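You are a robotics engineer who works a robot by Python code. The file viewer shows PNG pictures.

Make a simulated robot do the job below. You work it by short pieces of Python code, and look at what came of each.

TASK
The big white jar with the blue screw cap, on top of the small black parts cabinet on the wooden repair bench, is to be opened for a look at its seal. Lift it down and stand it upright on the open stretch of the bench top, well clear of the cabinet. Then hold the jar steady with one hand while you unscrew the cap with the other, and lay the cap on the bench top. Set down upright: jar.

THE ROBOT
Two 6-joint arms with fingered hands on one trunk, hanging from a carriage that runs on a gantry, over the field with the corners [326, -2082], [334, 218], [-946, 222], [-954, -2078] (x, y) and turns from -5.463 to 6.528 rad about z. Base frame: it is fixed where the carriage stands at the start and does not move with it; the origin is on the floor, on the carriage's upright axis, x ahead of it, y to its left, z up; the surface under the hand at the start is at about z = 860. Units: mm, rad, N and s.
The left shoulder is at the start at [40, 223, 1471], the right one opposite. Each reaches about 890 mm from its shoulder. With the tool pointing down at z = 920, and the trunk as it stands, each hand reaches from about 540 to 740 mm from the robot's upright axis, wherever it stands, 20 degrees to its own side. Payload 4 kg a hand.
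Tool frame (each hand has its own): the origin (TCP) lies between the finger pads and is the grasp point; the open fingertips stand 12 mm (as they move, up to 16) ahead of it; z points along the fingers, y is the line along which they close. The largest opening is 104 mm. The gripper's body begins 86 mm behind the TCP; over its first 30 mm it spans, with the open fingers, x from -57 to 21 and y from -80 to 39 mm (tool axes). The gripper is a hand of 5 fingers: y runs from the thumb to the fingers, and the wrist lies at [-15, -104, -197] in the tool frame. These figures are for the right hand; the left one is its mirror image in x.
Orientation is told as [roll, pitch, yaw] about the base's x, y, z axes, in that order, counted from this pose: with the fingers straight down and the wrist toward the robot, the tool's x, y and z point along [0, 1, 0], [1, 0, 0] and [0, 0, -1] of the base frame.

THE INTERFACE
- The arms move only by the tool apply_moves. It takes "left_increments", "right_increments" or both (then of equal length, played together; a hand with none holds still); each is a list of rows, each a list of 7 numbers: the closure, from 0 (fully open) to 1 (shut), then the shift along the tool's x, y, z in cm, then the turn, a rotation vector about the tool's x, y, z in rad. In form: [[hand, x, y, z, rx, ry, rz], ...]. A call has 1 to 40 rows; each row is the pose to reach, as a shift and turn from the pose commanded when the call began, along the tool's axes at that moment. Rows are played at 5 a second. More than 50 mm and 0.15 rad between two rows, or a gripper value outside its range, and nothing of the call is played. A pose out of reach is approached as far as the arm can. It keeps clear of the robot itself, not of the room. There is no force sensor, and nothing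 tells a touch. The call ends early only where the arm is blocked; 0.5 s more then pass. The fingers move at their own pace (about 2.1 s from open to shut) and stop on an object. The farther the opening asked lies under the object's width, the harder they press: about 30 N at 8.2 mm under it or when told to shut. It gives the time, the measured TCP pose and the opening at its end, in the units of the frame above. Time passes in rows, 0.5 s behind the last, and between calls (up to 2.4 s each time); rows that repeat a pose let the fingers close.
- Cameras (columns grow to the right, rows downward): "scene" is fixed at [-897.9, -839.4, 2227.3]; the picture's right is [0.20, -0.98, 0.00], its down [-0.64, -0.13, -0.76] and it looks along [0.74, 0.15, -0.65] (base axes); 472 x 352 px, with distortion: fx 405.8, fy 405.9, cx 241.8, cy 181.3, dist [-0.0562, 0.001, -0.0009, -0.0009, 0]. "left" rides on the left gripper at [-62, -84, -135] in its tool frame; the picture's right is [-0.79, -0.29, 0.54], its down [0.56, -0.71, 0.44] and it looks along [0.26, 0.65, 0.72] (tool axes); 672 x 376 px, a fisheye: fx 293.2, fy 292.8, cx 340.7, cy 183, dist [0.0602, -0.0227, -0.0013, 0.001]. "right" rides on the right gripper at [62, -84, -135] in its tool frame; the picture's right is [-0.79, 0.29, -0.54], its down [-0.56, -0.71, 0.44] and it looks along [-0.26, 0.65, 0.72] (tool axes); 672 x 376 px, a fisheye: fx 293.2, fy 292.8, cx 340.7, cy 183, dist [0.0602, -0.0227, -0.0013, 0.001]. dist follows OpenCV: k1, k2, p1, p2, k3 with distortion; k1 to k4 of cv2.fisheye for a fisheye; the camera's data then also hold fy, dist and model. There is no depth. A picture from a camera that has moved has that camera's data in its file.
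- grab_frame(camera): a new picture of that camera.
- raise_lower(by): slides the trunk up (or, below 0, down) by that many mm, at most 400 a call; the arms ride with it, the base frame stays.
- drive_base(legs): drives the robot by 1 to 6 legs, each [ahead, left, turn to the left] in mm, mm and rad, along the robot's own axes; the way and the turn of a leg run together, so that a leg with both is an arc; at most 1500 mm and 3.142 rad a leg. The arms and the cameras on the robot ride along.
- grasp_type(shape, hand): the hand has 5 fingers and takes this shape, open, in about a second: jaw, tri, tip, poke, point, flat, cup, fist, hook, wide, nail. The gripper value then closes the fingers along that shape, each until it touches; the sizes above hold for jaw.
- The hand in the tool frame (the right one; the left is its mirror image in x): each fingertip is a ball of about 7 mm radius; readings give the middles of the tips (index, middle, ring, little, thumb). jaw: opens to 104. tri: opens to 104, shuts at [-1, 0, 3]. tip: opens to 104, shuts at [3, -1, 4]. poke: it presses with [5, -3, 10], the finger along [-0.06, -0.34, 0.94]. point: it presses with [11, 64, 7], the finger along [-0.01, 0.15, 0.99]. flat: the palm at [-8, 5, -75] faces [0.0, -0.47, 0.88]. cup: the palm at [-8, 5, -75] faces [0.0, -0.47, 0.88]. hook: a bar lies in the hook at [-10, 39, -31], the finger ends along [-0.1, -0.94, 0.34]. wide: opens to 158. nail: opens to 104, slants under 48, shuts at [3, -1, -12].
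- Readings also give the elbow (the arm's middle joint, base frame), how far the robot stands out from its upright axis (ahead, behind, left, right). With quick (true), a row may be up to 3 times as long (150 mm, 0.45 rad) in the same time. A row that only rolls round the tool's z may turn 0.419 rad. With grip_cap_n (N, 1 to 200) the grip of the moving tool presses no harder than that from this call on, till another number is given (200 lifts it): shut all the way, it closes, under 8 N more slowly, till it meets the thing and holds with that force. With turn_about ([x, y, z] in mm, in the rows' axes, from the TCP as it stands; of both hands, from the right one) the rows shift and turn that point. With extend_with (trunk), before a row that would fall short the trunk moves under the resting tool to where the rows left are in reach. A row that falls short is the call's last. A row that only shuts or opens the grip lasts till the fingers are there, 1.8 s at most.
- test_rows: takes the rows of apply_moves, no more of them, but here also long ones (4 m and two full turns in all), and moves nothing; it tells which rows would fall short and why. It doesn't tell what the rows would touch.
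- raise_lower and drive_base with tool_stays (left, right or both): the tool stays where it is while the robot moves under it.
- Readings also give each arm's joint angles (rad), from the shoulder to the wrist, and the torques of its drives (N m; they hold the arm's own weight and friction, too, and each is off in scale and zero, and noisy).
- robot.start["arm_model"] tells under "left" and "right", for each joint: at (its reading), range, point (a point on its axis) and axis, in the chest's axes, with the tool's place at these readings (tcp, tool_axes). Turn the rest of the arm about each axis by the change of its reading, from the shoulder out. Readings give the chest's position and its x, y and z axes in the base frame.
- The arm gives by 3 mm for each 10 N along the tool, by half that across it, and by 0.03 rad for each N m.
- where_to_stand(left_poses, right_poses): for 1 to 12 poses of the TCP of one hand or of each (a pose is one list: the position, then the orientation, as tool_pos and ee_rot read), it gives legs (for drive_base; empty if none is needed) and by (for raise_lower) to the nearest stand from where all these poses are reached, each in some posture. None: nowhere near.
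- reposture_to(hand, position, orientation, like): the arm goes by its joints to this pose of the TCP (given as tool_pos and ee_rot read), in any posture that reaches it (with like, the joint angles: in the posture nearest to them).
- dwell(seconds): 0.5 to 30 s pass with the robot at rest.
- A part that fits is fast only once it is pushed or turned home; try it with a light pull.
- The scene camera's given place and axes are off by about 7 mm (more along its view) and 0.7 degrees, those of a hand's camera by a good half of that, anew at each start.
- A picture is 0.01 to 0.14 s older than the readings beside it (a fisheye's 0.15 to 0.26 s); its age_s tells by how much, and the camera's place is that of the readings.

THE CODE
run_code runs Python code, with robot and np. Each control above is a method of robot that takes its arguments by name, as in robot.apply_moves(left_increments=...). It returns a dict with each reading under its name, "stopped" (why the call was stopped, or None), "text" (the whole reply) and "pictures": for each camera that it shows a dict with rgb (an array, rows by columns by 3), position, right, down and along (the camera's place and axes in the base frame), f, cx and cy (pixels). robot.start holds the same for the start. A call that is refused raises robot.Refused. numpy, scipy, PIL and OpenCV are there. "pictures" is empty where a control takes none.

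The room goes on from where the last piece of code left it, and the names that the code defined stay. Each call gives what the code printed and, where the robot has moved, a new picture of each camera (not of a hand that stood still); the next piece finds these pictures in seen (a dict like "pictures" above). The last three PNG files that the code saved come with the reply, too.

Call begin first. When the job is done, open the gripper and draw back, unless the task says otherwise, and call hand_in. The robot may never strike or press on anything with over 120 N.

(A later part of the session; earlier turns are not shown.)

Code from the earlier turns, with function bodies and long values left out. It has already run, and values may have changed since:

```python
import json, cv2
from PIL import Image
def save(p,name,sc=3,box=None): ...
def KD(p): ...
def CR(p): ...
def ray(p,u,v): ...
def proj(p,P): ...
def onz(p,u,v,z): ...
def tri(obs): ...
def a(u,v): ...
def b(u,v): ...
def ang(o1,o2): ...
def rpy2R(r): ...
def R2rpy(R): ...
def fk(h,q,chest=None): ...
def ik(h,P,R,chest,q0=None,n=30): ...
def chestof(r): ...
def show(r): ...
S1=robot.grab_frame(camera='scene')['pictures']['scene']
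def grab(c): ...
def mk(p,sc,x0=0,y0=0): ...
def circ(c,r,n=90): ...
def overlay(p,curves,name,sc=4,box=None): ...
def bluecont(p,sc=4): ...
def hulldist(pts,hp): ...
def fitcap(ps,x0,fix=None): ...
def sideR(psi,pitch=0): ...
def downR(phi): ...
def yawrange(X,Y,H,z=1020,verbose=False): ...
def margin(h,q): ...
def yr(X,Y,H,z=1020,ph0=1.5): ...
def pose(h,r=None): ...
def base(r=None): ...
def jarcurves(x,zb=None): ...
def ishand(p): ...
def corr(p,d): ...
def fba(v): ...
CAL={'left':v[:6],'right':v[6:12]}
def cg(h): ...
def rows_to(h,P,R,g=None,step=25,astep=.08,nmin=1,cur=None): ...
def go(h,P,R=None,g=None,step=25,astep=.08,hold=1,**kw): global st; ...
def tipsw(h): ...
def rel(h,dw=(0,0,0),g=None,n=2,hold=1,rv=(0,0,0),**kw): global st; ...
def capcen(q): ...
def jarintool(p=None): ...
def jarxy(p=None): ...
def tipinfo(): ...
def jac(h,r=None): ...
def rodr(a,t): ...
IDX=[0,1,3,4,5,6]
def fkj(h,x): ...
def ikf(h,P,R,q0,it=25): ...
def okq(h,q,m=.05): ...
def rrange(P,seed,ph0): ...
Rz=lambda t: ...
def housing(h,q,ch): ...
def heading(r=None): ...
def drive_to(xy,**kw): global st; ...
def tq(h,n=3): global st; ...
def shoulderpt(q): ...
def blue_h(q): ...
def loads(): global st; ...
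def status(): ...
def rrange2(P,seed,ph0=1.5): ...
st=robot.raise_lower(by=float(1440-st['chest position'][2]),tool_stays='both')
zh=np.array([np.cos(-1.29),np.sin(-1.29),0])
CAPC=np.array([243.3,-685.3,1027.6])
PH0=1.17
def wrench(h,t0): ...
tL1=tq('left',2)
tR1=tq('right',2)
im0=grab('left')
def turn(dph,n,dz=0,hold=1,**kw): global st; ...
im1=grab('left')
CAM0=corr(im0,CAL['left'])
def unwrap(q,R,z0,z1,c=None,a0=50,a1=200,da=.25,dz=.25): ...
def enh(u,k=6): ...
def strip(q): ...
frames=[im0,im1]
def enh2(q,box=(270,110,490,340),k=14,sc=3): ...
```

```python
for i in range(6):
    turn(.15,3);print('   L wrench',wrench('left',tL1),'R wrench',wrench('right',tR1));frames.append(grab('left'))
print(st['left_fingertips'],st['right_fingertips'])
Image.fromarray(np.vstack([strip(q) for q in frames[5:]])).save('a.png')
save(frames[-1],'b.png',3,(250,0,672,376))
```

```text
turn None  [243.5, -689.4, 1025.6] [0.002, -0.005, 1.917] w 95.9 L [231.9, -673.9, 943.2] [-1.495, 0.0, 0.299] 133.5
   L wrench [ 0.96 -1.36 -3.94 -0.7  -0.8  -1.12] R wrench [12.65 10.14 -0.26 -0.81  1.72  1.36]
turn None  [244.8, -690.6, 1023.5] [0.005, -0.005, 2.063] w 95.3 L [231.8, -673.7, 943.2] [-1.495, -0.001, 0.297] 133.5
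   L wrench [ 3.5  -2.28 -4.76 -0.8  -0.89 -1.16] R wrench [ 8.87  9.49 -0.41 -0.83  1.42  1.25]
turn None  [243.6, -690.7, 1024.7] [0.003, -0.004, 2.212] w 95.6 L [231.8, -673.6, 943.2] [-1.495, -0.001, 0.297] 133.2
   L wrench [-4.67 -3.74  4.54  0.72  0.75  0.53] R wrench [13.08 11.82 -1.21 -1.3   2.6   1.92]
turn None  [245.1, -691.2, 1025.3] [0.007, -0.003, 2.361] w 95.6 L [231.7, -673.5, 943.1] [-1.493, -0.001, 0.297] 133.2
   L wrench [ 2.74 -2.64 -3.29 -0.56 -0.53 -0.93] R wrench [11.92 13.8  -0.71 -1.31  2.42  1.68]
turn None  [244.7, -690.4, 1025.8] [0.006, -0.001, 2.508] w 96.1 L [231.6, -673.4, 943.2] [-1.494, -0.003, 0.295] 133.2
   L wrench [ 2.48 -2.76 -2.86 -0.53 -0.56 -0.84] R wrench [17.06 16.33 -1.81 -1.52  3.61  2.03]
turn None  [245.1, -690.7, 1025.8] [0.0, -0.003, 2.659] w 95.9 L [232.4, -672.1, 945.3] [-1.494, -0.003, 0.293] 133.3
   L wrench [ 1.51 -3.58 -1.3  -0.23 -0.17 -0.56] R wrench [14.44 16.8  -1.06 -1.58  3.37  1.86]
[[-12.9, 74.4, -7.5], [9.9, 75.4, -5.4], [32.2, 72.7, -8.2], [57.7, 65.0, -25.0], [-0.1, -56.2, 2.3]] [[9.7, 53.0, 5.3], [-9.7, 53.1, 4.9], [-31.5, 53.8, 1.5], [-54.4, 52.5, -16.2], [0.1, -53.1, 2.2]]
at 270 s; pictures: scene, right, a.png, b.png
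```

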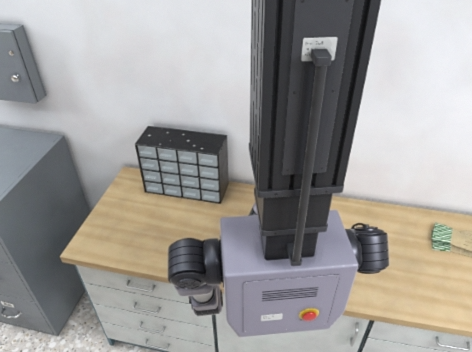

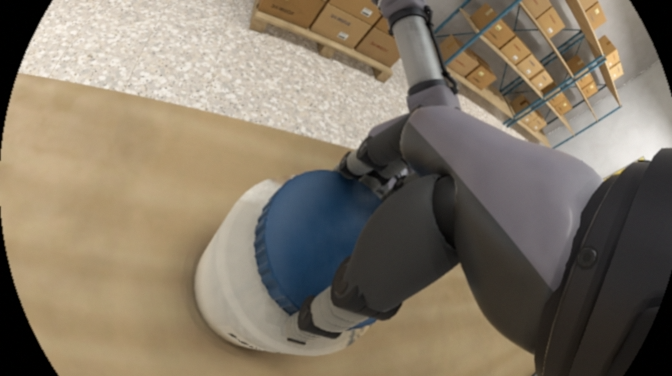

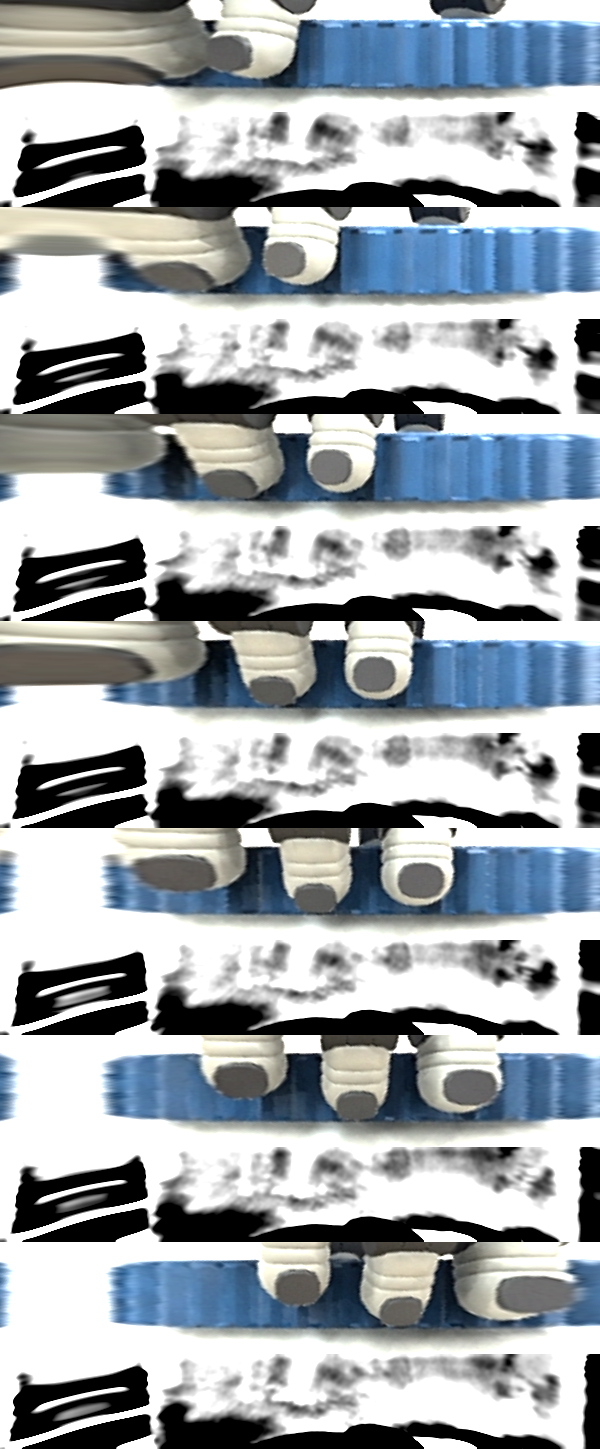

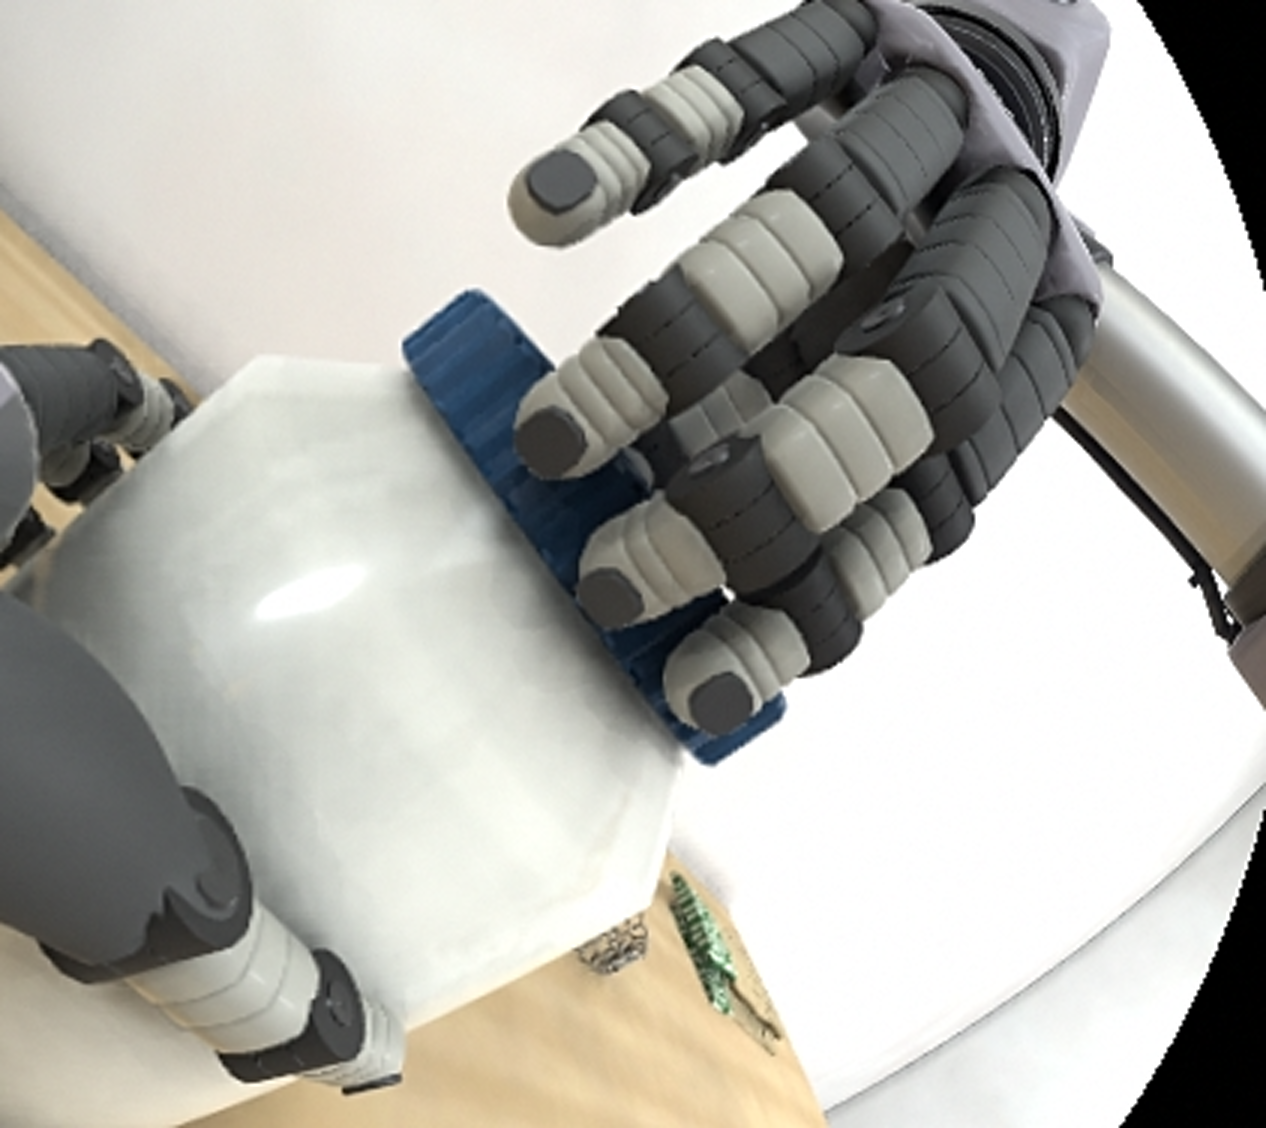

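```python
def capfit():
    q=dict(CAM0);q['rgb']=grab('left')['rgb'];return fitcap([q],[243.3,-685.3,1028,48.7,16.85],fix=[3,4])
def rewind(zgrip):
    global st
    rel('right',g=.24,n=1,hold=2)
    P,R=pose('right');ph=st['right_ee_rot'][2]
    if ph<0: ph+=2*np.pi
    d=ph-PH0;n=int(np.ceil(d/.15))
    rows=[[.24,0,0,-2.5,0,0,0]]+[[.24,0,0,-2.5,0,0,float(d*k/n)] for k in range(1,n+1)]
    st=robot.apply_moves(right_increments=rows);print('rewound',st['stopped'],'SHORT' if 'out of reach' in st['text'] else '',st['right_tool_pos'],st['right_ee_rot'])
    x,e=capfit();print('cap',x,e);return x
def stroke(x,dz=1.):
    go('right',[x[0],x[1]-1,x[2]-5],downR(PH0),step=10)
    rel('right',g=.38,n=1,hold=2)
    rel('right',g=1,n=1,hold=6);print(st['right_fingertips'],tipsw('right')[:,2])
    turn(.75,8,dz/2,hold=0);turn(.75,8,dz/2)
xA=rewind(0);fA=grab('left')
stroke(xA)
save(fA,'a.png',4,(340,60,560,310))
```

```text
right None at [243.3, -686.9, 1022.1] [0.001, -0.003, 2.667] w 118.8 tq [18.94, -1.66, -0.29, 6.34, 1.19, 0.39, -0.01] 
rewound None  [243.0, -686.7, 1047.6] [0.002, -0.002, 1.167]
cap [ 243.8  -687.89 1028.61   48.7    16.85] 0.45002321750419877
right stopped None at [ 244.1 -686.6 1024.8] err [0.3  2.29 1.19] ang 0.002 w 118.8 q [0.346, -0.084, 0.0, 1.541, -2.744, 1.447, 2.328]
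right None at [243.9, -686.4, 1025.1] [0.001, -0.002, 1.169] w 97.2 tq [13.31, -2.15, -0.2, 6.93, 1.0, -0.51, -0.02] 
right None at [242.4, -689.3, 1023.7] [0.004, 0.001, 1.167] w 94.7 tq [14.19, -1.27, -0.33, 6.77, 0.56, -1.25, -0.2] 
[[9.4, 54.3, 4.1], [-10.3, 53.8, 4.9], [-30.7, 49.4, 0.4], [-52.8, 46.5, -14.0], [0.5, -52.7, 4.3]] [1019.58 1018.71 1023.13 1037.44 1019.45]
turn None  [244.7, -690.8, 1024.9] [-0.001, 0.005, 1.919] w 94.5 L [232.3, -674.4, 943.8] [-1.495, -0.001, 0.289] 133.3
turn None  [247.0, -692.8, 1024.6] [0.003, 0.009, 2.668] w 93.6 L [232.2, -674.6, 943.8] [-1.495, -0.001, 0.289] 133.3
at 284 s; pictures: scene, a.png
```

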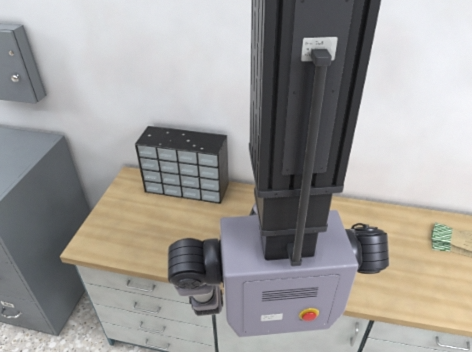

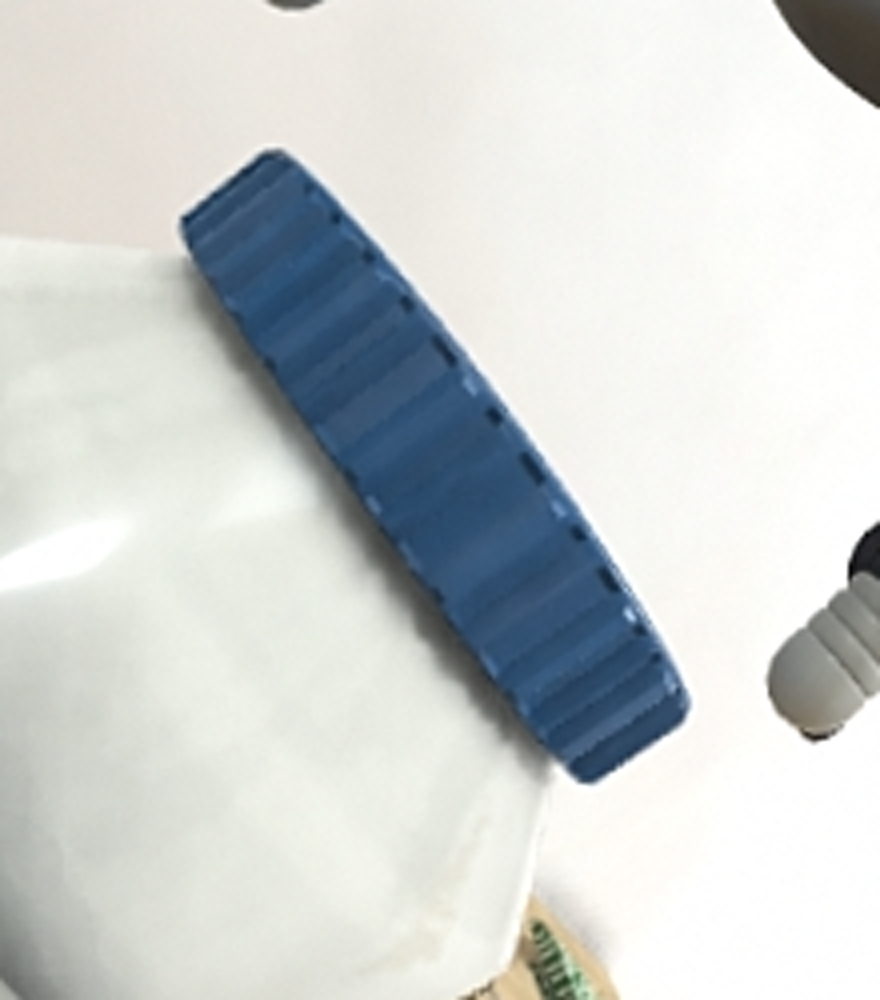

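```python
xB=rewind(0);fB=grab('left')
xB[:2]=[243.6,-686.5]
stroke(xB)
xC=rewind(0);fC=grab('left')
Image.fromarray(np.hstack([cv2.resize(q['rgb'][70:290,350:540],None,fx=2.5,fy=2.5,interpolation=cv2.INTER_CUBIC) for q in (fA,fB,fC)])).save('a.png')
```

```text
right None at [244.6, -687.5, 1024.7] [0.003, 0.003, 2.673] w 117.7 tq [18.69, -1.77, -0.42, 6.26, 1.23, 0.41, 0.03] 
rewound None  [245.9, -689.4, 1049.9] [0.003, -0.001, 1.171]
cap [ 244.07 -688.16 1029.65   48.7    16.85] 0.4988860000477914
right stopped None at [ 241.8 -688.  1023.4] err [-1.8  -0.5  -1.25] ang 0.009 w 117.7 q [0.342, -0.094, 0.0, 1.552, -2.765, 1.456, 2.332]
right None at [241.6, -688.0, 1023.7] [-0.001, 0.007, 1.165] w 98.9 tq [13.7, -2.71, -0.28, 7.44, 1.11, -0.63, -0.01] 
right None at [241.0, -686.7, 1024.4] [-0.003, 0.009, 1.165] w 93.6 tq [13.97, -1.94, -0.27, 7.09, 0.78, -1.21, -0.09] 
[[10.1, 51.2, 5.2], [-10.3, 54.1, 4.3], [-29.3, 47.9, -0.1], [-52.3, 42.9, -13.1], [0.5, -52.7, 2.8]] [1018.71 1019.64 1024.16 1037.27 1022.07]
turn None  [240.8, -690.4, 1025.2] [0.0, 0.007, 1.913] w 93.2 L [232.5, -674.2, 943.8] [-1.497, -0.002, 0.293] 133.2
turn None  [244.2, -693.6, 1026.5] [0.005, 0.008, 2.66] w 93.4 L [230.8, -672.6, 943.7] [-1.496, -0.003, 0.29] 133.2
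right None at [243.0, -686.6, 1025.7] [0.0, 0.003, 2.667] w 118.9 tq [18.88, -1.78, -0.06, 6.45, 1.19, 0.42, -0.01] 
rewound None  [241.9, -687.1, 1051.0] [-0.002, 0.0, 1.171]
cap [ 244.19 -688.77 1030.6    48.7    16.85] 0.5174876734616423
at 304 s; pictures: scene, right, a.png
```

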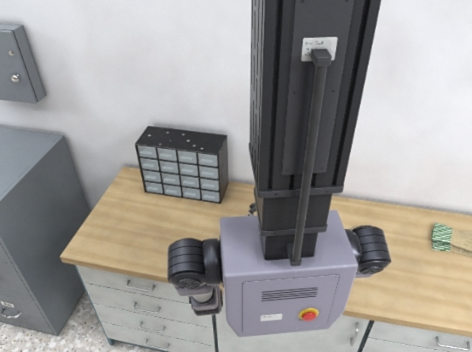

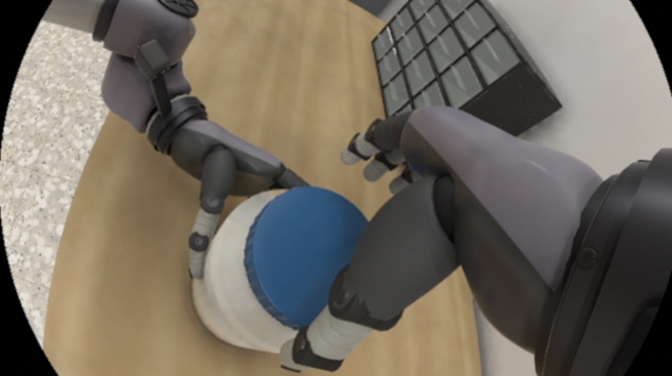

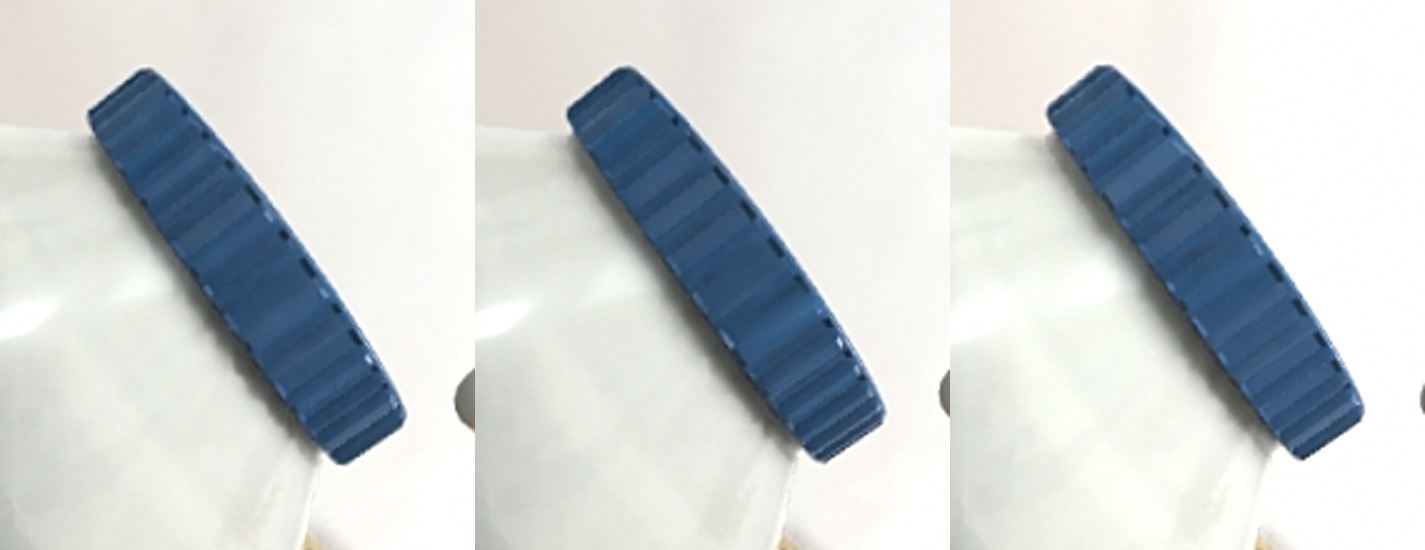

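```python
def turn2(dph,n,dz):
    global st
    rows=[[1.,0,0,-dz/10*k/n,0,0,-dph*k/n] for k in range(1,n+1)];rows+=[rows[-1]]
    st=robot.apply_moves(right_increments=rows,turn_about=[-4.5,0,0])
    print('turn',st['stopped'],'SHORT' if 'out of reach' in st['text'] else '',st['right_tool_pos'],st['right_ee_rot'],'w',st['right_grip_width'],'L',st['left_tool_pos'],st['left_ee_rot'],st['left_grip_width'])
def lowedge():
    q=dict(CAM0);q['rgb']=grab('left')['rgb'];u=unwrap(q,48.7,1000,1060,a0=85,a1=105).astype(float);m=((u[...,2]-u[...,0])>25).mean(1)
    return 1060-.25*np.nonzero(m>.5)[0].max()
def stroke2(z):
    go('right',[243.3,-686.5,z-5],downR(PH0),step=10)
    rel('right',g=.38,n=1,hold=2)
    rel('right',g=1,n=1,hold=4);print(st['right_fingertips'],tipsw('right')[:,2])
    turn2(1.5,15,1.2)
    z0=lowedge();rel('right',[0,0,4],n=2,hold=1);z1=lowedge();print('pull test',z0,z1)
    return z1-z0
d=stroke2(xC[2]);save(grab('left'),'a.png',3,(250,0,672,376))
```

```text
right stopped None at [ 242.6 -685.6 1025.8] err [-0.7  0.9  0.2] ang 0.002 w 119.0 q [0.346, -0.089, 0.0, 1.548, -2.752, 1.454, 2.327]
right None at [242.5, -685.3, 1025.6] [-0.002, 0.0, 1.174] w 97.1 tq [13.82, -3.54, -0.48, 6.85, 1.26, -0.77, 0.01] 
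right None at [242.6, -687.6, 1026.5] [-0.004, 0.007, 1.173] w 93.3 tq [14.41, -3.55, -0.07, 6.31, 0.98, -1.28, 0.01] 
[[9.2, 51.2, 4.9], [-9.4, 51.7, 3.8], [-30.5, 46.7, 0.3], [-53.1, 46.2, -13.9], [-1.1, -55.7, 3.1]] [1021.2  1022.38 1026.   1040.29 1023.79]
turn None  [246.5, -693.1, 1027.5] [0.006, 0.003, 2.672] w 93.2 L [230.6, -672.9, 943.5] [-1.495, -0.002, 0.29] 132.8
right None at [245.1, -692.3, 1029.9] [0.007, 0.0, 2.673] w 93.2 tq [20.3, -3.09, -0.36, 6.64, 1.64, 0.16, -0.08] 
pull test 1014.75 1017.0
at 313 s; pictures: scene, right, a.png
```

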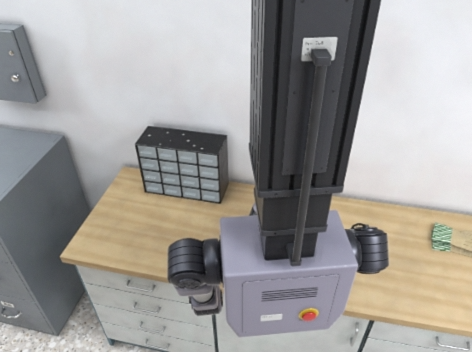

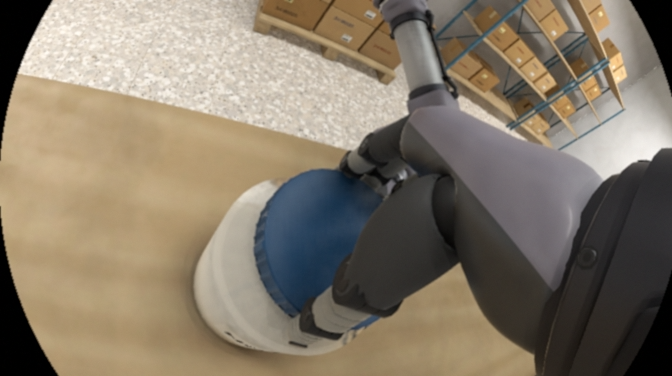

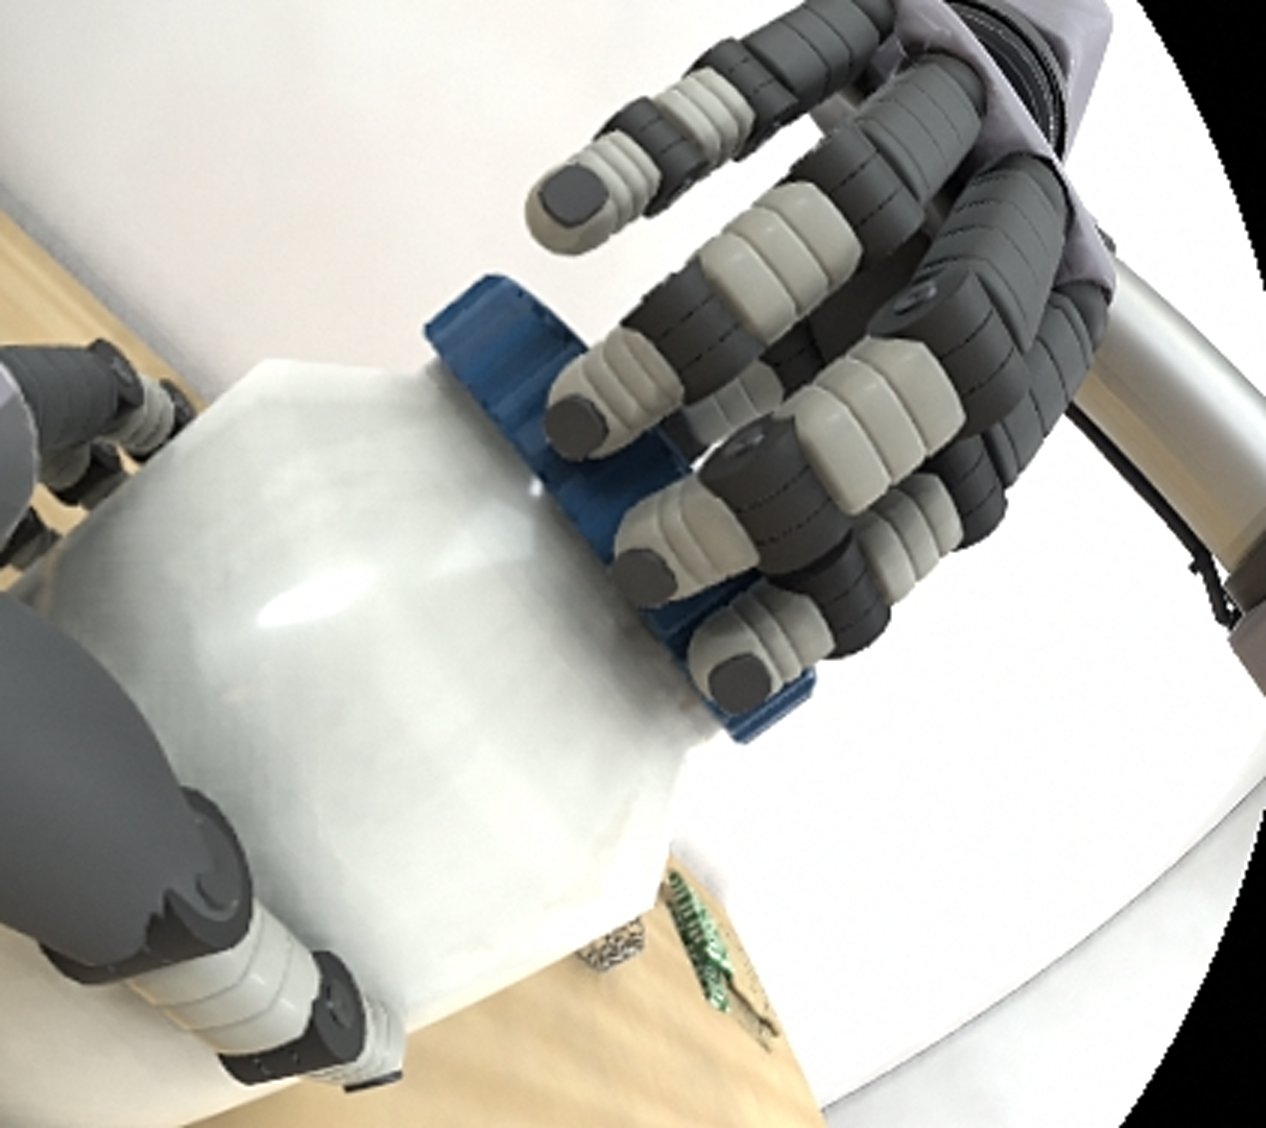

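```python
t0_=tq('right',2);JR=jac('right');z0=lowedge()
for i in range(5):
    rel('right',[0,0,3],n=2,hold=1);z1=lowedge()
    print('   edge',z1,'pull',round(JR[:,2]@(np.array(st['right_joint torques'])-t0_)/(JR[:,2]@JR[:,2]),1),st['left_tool_pos'])
    if z1-z0<1.2: break
    z0=z1
save(grab('left'),'a.png',3,(250,0,672,376))
```

```text
right None at [246.2, -692.9, 1033.2] [0.006, 0.002, 2.671] w 93.1 tq [19.48, -2.25, -0.16, 6.12, 1.22, 0.48, 0.01] 
   edge 1019.0 pull -1.2 [230.6, -672.9, 943.5]
right None at [245.9, -692.0, 1035.8] [0.006, 0.002, 2.671] w 93.0 tq [19.27, -1.82, -0.23, 6.13, 1.24, 0.43, -0.01] 
   edge 1022.0 pull -1.7 [230.6, -672.9, 943.5]
right None at [245.1, -691.5, 1038.9] [0.006, 0.002, 2.671] w 93.2 tq [19.51, -2.44, -0.2, 6.24, 1.22, 0.43, 0.02] 
   edge 1024.25 pull -1.0 [230.6, -672.9, 943.5]
right None at [244.1, -691.9, 1042.4] [0.006, 0.002, 2.671] w 94.0 tq [19.9, -2.19, -0.12, 6.32, 1.25, 0.37, -0.04] 
   edge 1028.0 pull -0.5 [230.6, -672.9, 943.5]
right None at [245.8, -691.3, 1045.7] [0.006, 0.003, 2.671] w 94.1 tq [19.19, -1.94, -0.07, 6.44, 1.23, 0.43, -0.04] 
   edge 1030.25 pull -1.5 [230.6, -672.9, 943.5]
at 320 s; pictures: scene, right, a.png
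```

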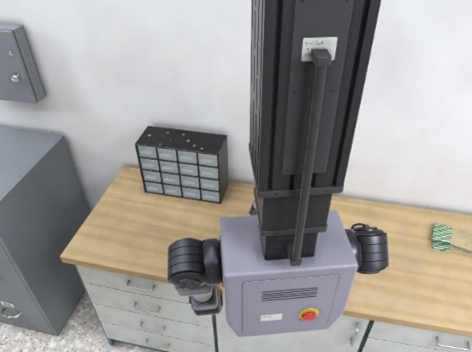

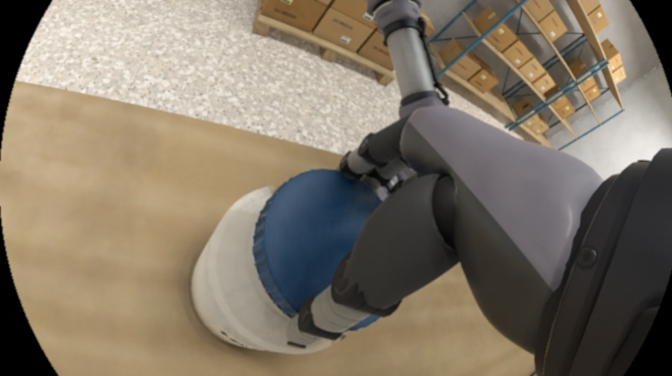

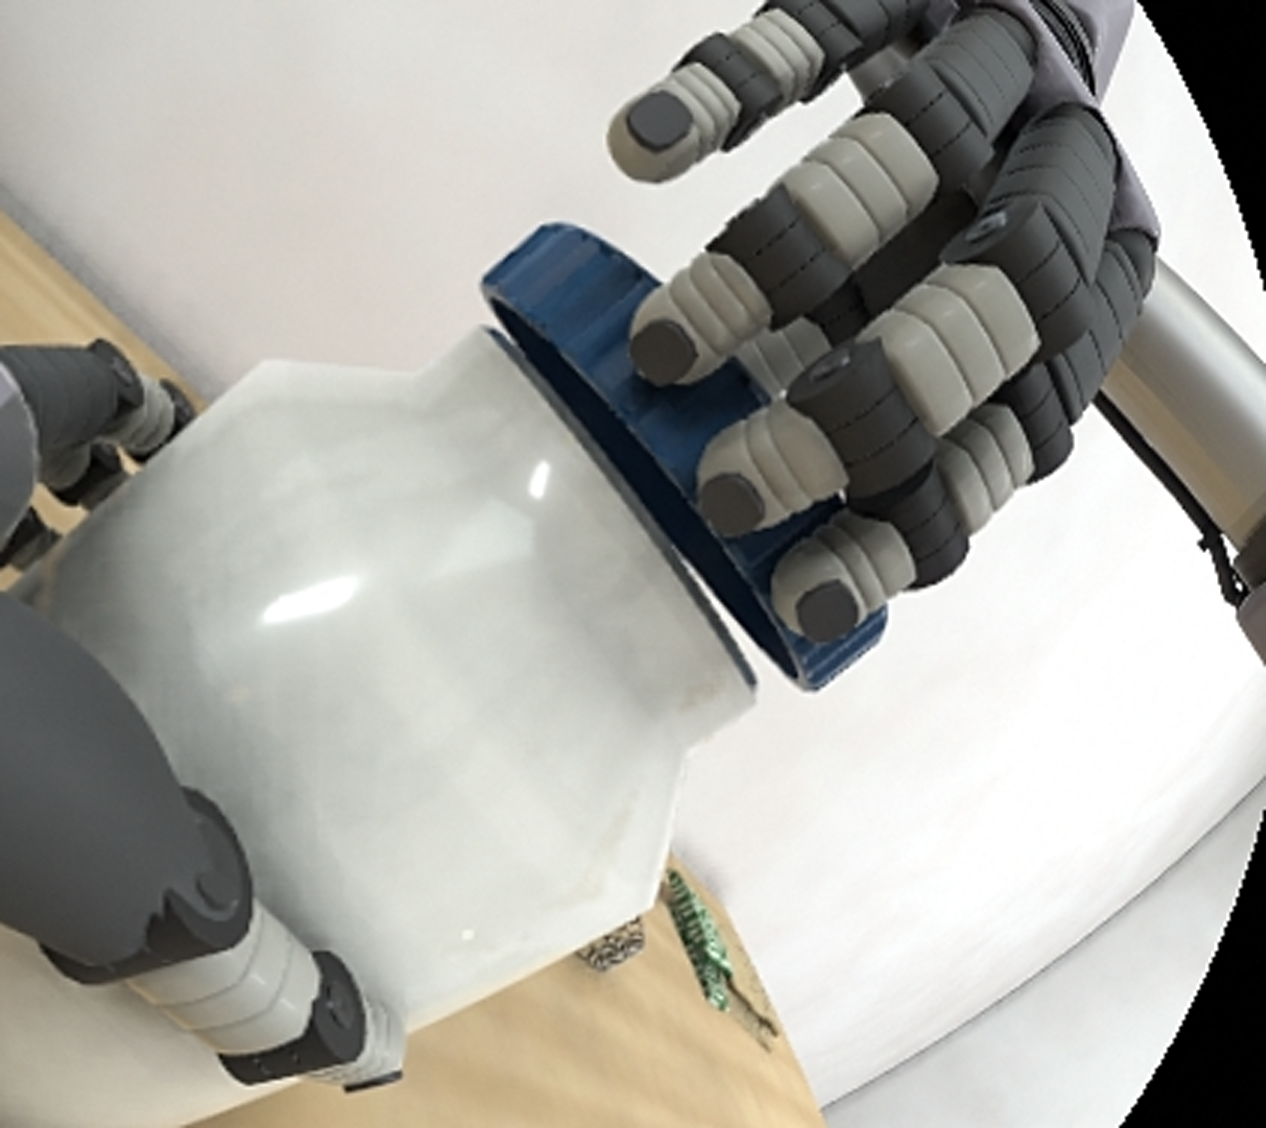

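```python
rel('right',[0,0,25],n=2)
turn2(-.8,8,0)
ch=chestof(st)
for D in ([215,-895],[230,-890],[200,-880]):
  for ph in (1.3,1.6,1.9):
    qq=np.array(st['right_joint angles']);P0=pose('right')[0];ok=True
    for P in [P0+(np.r_[D,1065]-P0)*t for t in np.linspace(0,1,6)]+[np.r_[D,z] for z in np.linspace(1065,868,6)]:
        q2=ikf('right',ch[1].T@(P-ch[0]),ch[1].T@downR(ph),qq)
        if q2 is None: ok=False;break
        qq=q2
    print(D,ph,ok,qq)
```

```text
right None at [247.0, -690.6, 1050.2] [0.006, 0.002, 2.671] w 94.1 tq [18.99, -2.18, -0.24, 6.24, 1.24, 0.36, 0.0] SHORT
turn None  [245.2, -688.0, 1051.8] [-0.001, 0.003, 1.87] w 94.2 L [230.6, -672.9, 943.5] [-1.496, -0.002, 0.288] 132.8
[215, -895] 1.3 True [ 0.07  0.35  0.    1.28 -2.15  1.13  1.84]
[215, -895] 1.6 True [ 0.17  0.34  0.    1.16 -2.14  1.31  1.55]
[215, -895] 1.9 True [ 0.27  0.32  0.    1.03 -2.19  1.49  1.27]
[230, -890] 1.3 True [ 0.12  0.34  0.    1.23 -2.17  1.13  1.82]
[230, -890] 1.6 True [ 0.22  0.33  0.    1.1  -2.15  1.31  1.53]
[230, -890] 1.9 True [ 0.33  0.3   0.    0.96 -2.21  1.48  1.25]
[200, -880] 1.3 True [ 0.04  0.32  0.    1.34 -2.2   1.13  1.88]
[200, -880] 1.6 True [ 0.13  0.31  0.    1.22 -2.17  1.31  1.58]
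[200, -880] 1.9 True [ 0.23  0.29  0.    1.1  -2.22  1.49  1.31]
at 323 s; pictures: scene, right
```

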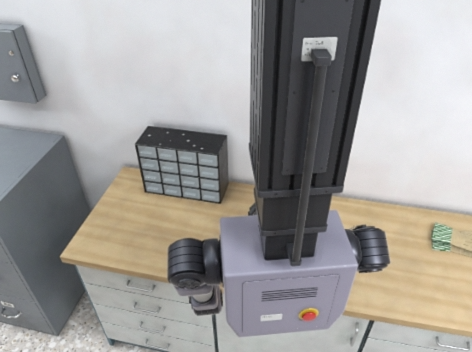

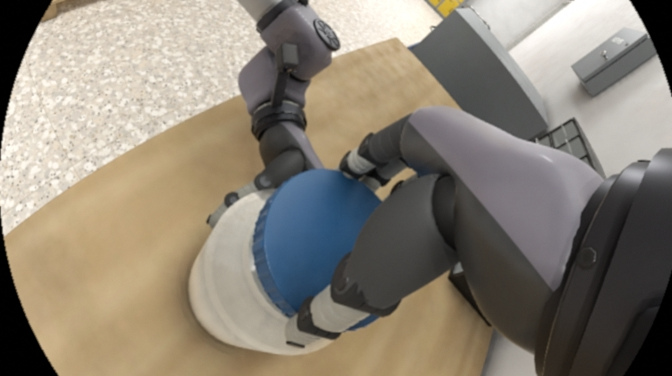

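```python
rel('right',[0,0,28],n=3)
if st['right_tool_pos'][2]>1070:
    D=[220,-895]
    go('right',[D[0],D[1],1078],downR(1.5),step=20)
    if np.linalg.norm(pose('right')[0][:2]-D)<8:
        go('right',[D[0],D[1],895],downR(1.5),step=20)
p=cg('right')
overlay(p,[circ([220,-895,860],48.7),circ([243,-686,860],65)],'a.png',2)
```

```text
right None at [244.6, -688.0, 1077.7] [-0.001, 0.003, 1.872] w 94.3 tq [16.49, -2.49, -0.04, 6.6, 1.35, -0.19, 0.02] 
right stopped None at [ 218.8 -893.1 1078.2] err [-1.2  1.9  0.2] ang 0.002 w 94.3 q [0.248, 0.529, 0.0, 1.709, -2.014, 1.611, 2.143]
right stopped None at [ 219.6 -896.7  896.1] err [-0.4 -1.7  1.1] ang 0.005 w 94.0 q [0.14, 0.37, 0.0, 1.281, -2.131, 1.306, 1.71]
at 329 s; pictures: scene, right, a.png
```

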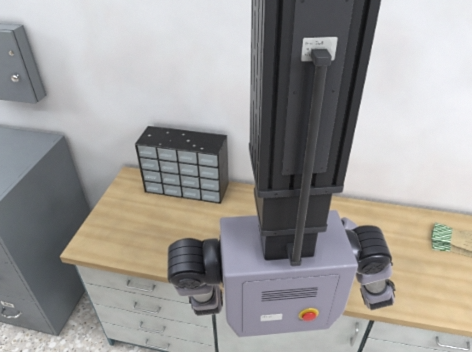

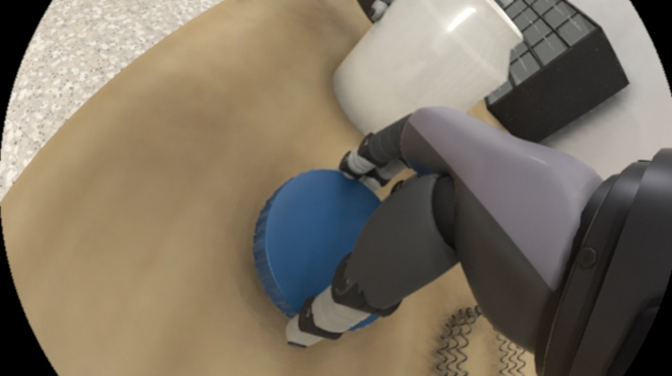

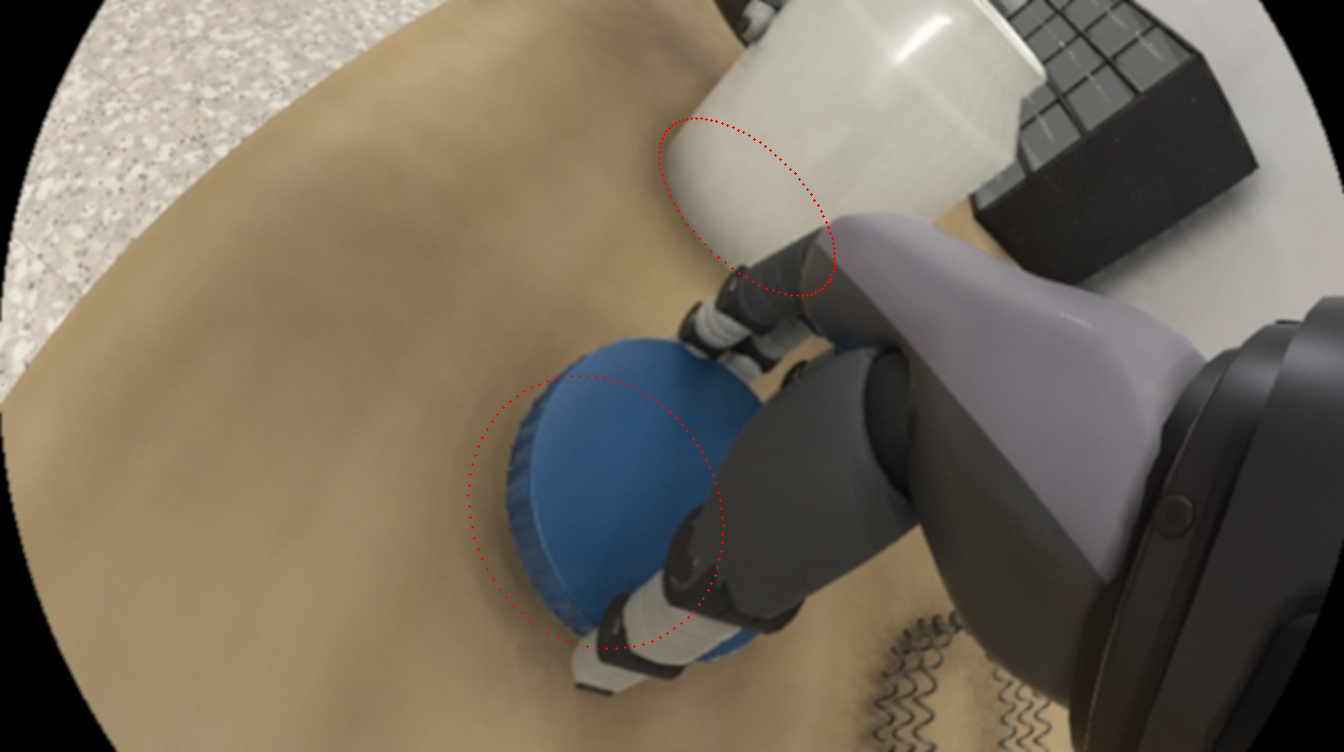

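```python
rel('right',[0,0,-15],n=3)
t0_=tq('right',3);JR=jac('right')
for i in range(7):
    rel('right',[0,0,-2.5],n=1,hold=1);t=tq('right',2);f=JR[:,2]@(t-t0_)/(JR[:,2]@JR[:,2]);print('   load',round(f,1),st['right_tool_pos'],capcen(grab('right')))
    if f<-2.5 or st['right_tool_pos'][2]<869.5: break
```

```text
right None at [220.5, -897.6, 880.9] [0.001, 0.002, 1.496] w 94.4 tq [10.15, 5.88, -0.07, 6.86, 1.37, -0.08, 0.01] 
right None at [220.6, -898.3, 877.9] [-0.001, 0.002, 1.496] w 94.1 tq [10.22, 5.75, -0.19, 6.81, 1.34, -0.09, 0.01] 
   load 0.0 [220.5, -898.3, 877.8] [310.57 232.37]
right None at [219.9, -896.4, 876.2] [-0.002, 0.003, 1.496] w 94.2 tq [9.21, 5.05, -0.13, 6.41, 1.22, 0.0, -0.01] 
   load -1.1 [220.1, -896.4, 876.2] [310.88 232.29]
right None at [219.8, -897.1, 873.3] [-0.002, 0.007, 1.501] w 94.2 tq [8.97, 5.39, -0.3, 5.84, 0.79, -0.11, -0.02] 
   load -3.5 [219.8, -897.1, 873.3] [311.11 232.14]
at 338 s; pictures: scene, right
```

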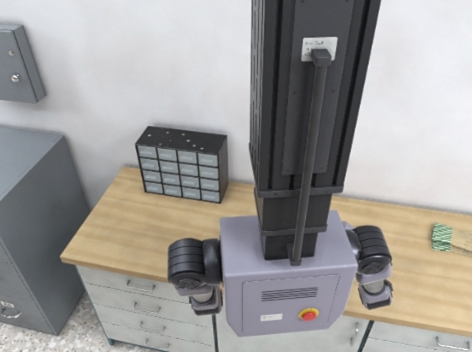

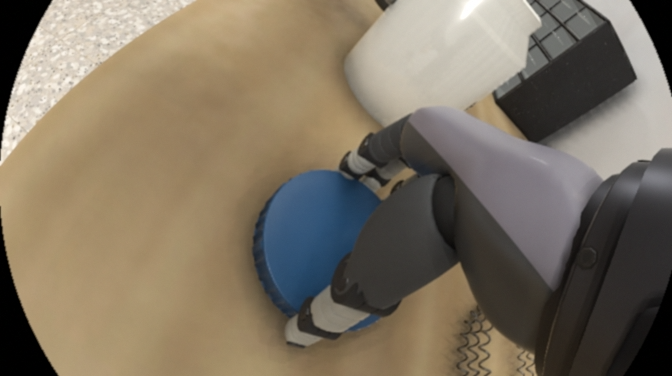

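```python
rel('right',g=.34,n=1,hold=2)
rel('right',g=.22,n=1,hold=1)
rel('right',[0,0,40],n=4)
rel('right',[0,0,180],n=7)
rel('left',g=.08,n=1,hold=2)
rel('left',g=0,n=1,hold=2)
rel('left',-110*zh+[0,0,12],n=7)
```

```text
right None at [219.0, -897.3, 874.3] [0.001, 0.004, 1.5] w 102.1 tq [10.43, 5.32, -0.1, 6.48, 1.23, -0.09, 0.0] 
right None at [219.0, -897.2, 874.2] [0.001, 0.004, 1.5] w 123.1 tq [10.22, 5.59, -0.22, 6.42, 1.29, -0.04, 0.0] 
right None at [220.1, -898.1, 913.9] [0.001, 0.004, 1.5] w 123.1 tq [9.87, 6.47, -0.36, 6.49, 1.36, -0.14, 0.02] 
right None at [219.8, -898.3, 1094.3] [0.002, 0.004, 1.5] w 123.1 tq [11.71, 6.67, -0.13, 5.11, 1.16, -0.46, -0.06] 
left None at [230.1, -677.7, 943.5] [-1.496, -0.002, 0.283] w 145.6 tq [12.51, -0.57, -1.26, 6.26, 1.03, -0.3, -0.17] 
left None at [230.1, -677.7, 943.4] [-1.496, -0.002, 0.283] w 157.0 tq [12.39, -1.18, -1.61, 6.19, 1.02, -0.3, -0.17] 
left None at [201.1, -572.0, 955.8] [-1.496, -0.002, 0.283] w 157.0 tq [12.69, 3.14, -1.29, 6.08, 1.11, -0.27, -0.2]
at 350 s; pictures: scene, right, left
```

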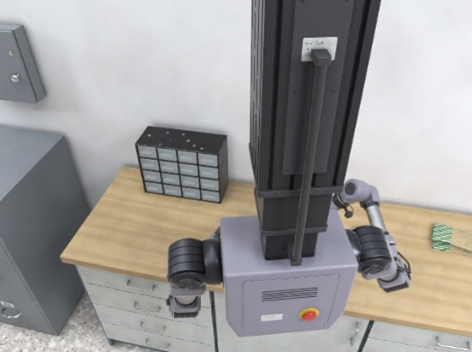

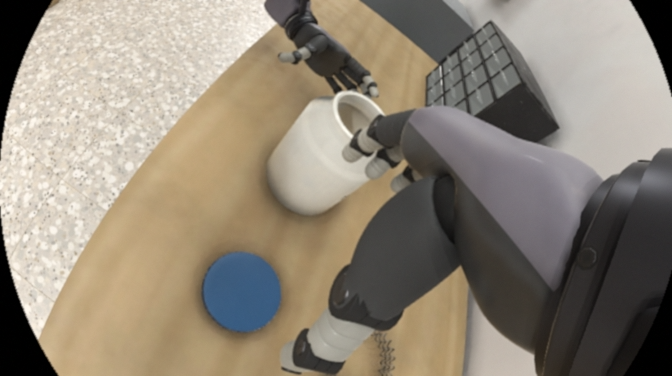

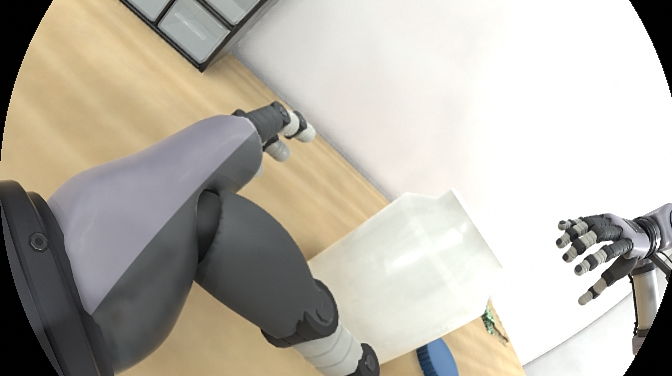

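```python
rel('right',g=0,n=1,hold=1)
st=robot.raise_lower(by=175);show(st)
pm=cg('right')
c=np.array(st['chest position'])
drive_to([c[0]-150,c[1]]);drive_to([c[0]-170,-230])
st=robot.dwell(seconds=2)
Sf=grab('scene')
Image.fromarray(np.vstack([cv2.resize(q['rgb'][90:320,50:472],None,fx=3,fy=3,interpolation=cv2.INTER_CUBIC) for q in (S1,Sf)])).save('a.png')
save(pm,'b.png',3,(150,40,480,376))
```

```text
right None at [219.6, -897.6, 1093.1] [0.001, 0.004, 1.5] w 157.0 tq [11.35, 7.25, -0.14, 5.52, 1.19, -0.42, 0.01] 
stopped None; t 354.2; left_tool_pos [200.7, -571.6, 1130.2]; left_ee_rot [-1.496, -0.002, 0.283]; left_grip_width 157.0; right_tool_pos [219.3, -899.8, 1268.3]; right_ee_rot [0.002, 0.004, 1.5]; right_grip_width 157.0; robot x, y, heading [-280.2, -810.6, 0.3]; chest position [-280.4, -804.6, 1614.1]; 
stopped None; t 355.8; left_tool_pos [51.0, -571.4, 1128.7]; left_ee_rot [-1.496, -0.002, 0.283]; left_grip_width 157.0; right_tool_pos [70.4, -897.9, 1267.9]; right_ee_rot [0.001, 0.004, 1.5]; right_grip_width 157.0; robot x, y, heading [-428.6, -804.9, 0.303]; chest position [-427.9, -805.2, 1614.7]; 
stopped None; t 359.1; left_tool_pos [28.9, 3.8, 1129.8]; left_ee_rot [-1.496, -0.002, 0.283]; left_grip_width 157.0; right_tool_pos [47.1, -323.5, 1268.5]; right_ee_rot [0.001, 0.005, 1.5]; right_grip_width 157.0; robot x, y, heading [-449.6, -230.5, 0.301]; chest position [-451.7, -230.8, 1613.8];
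at 361 s; pictures: scene, right, left, a.png, b.png
```

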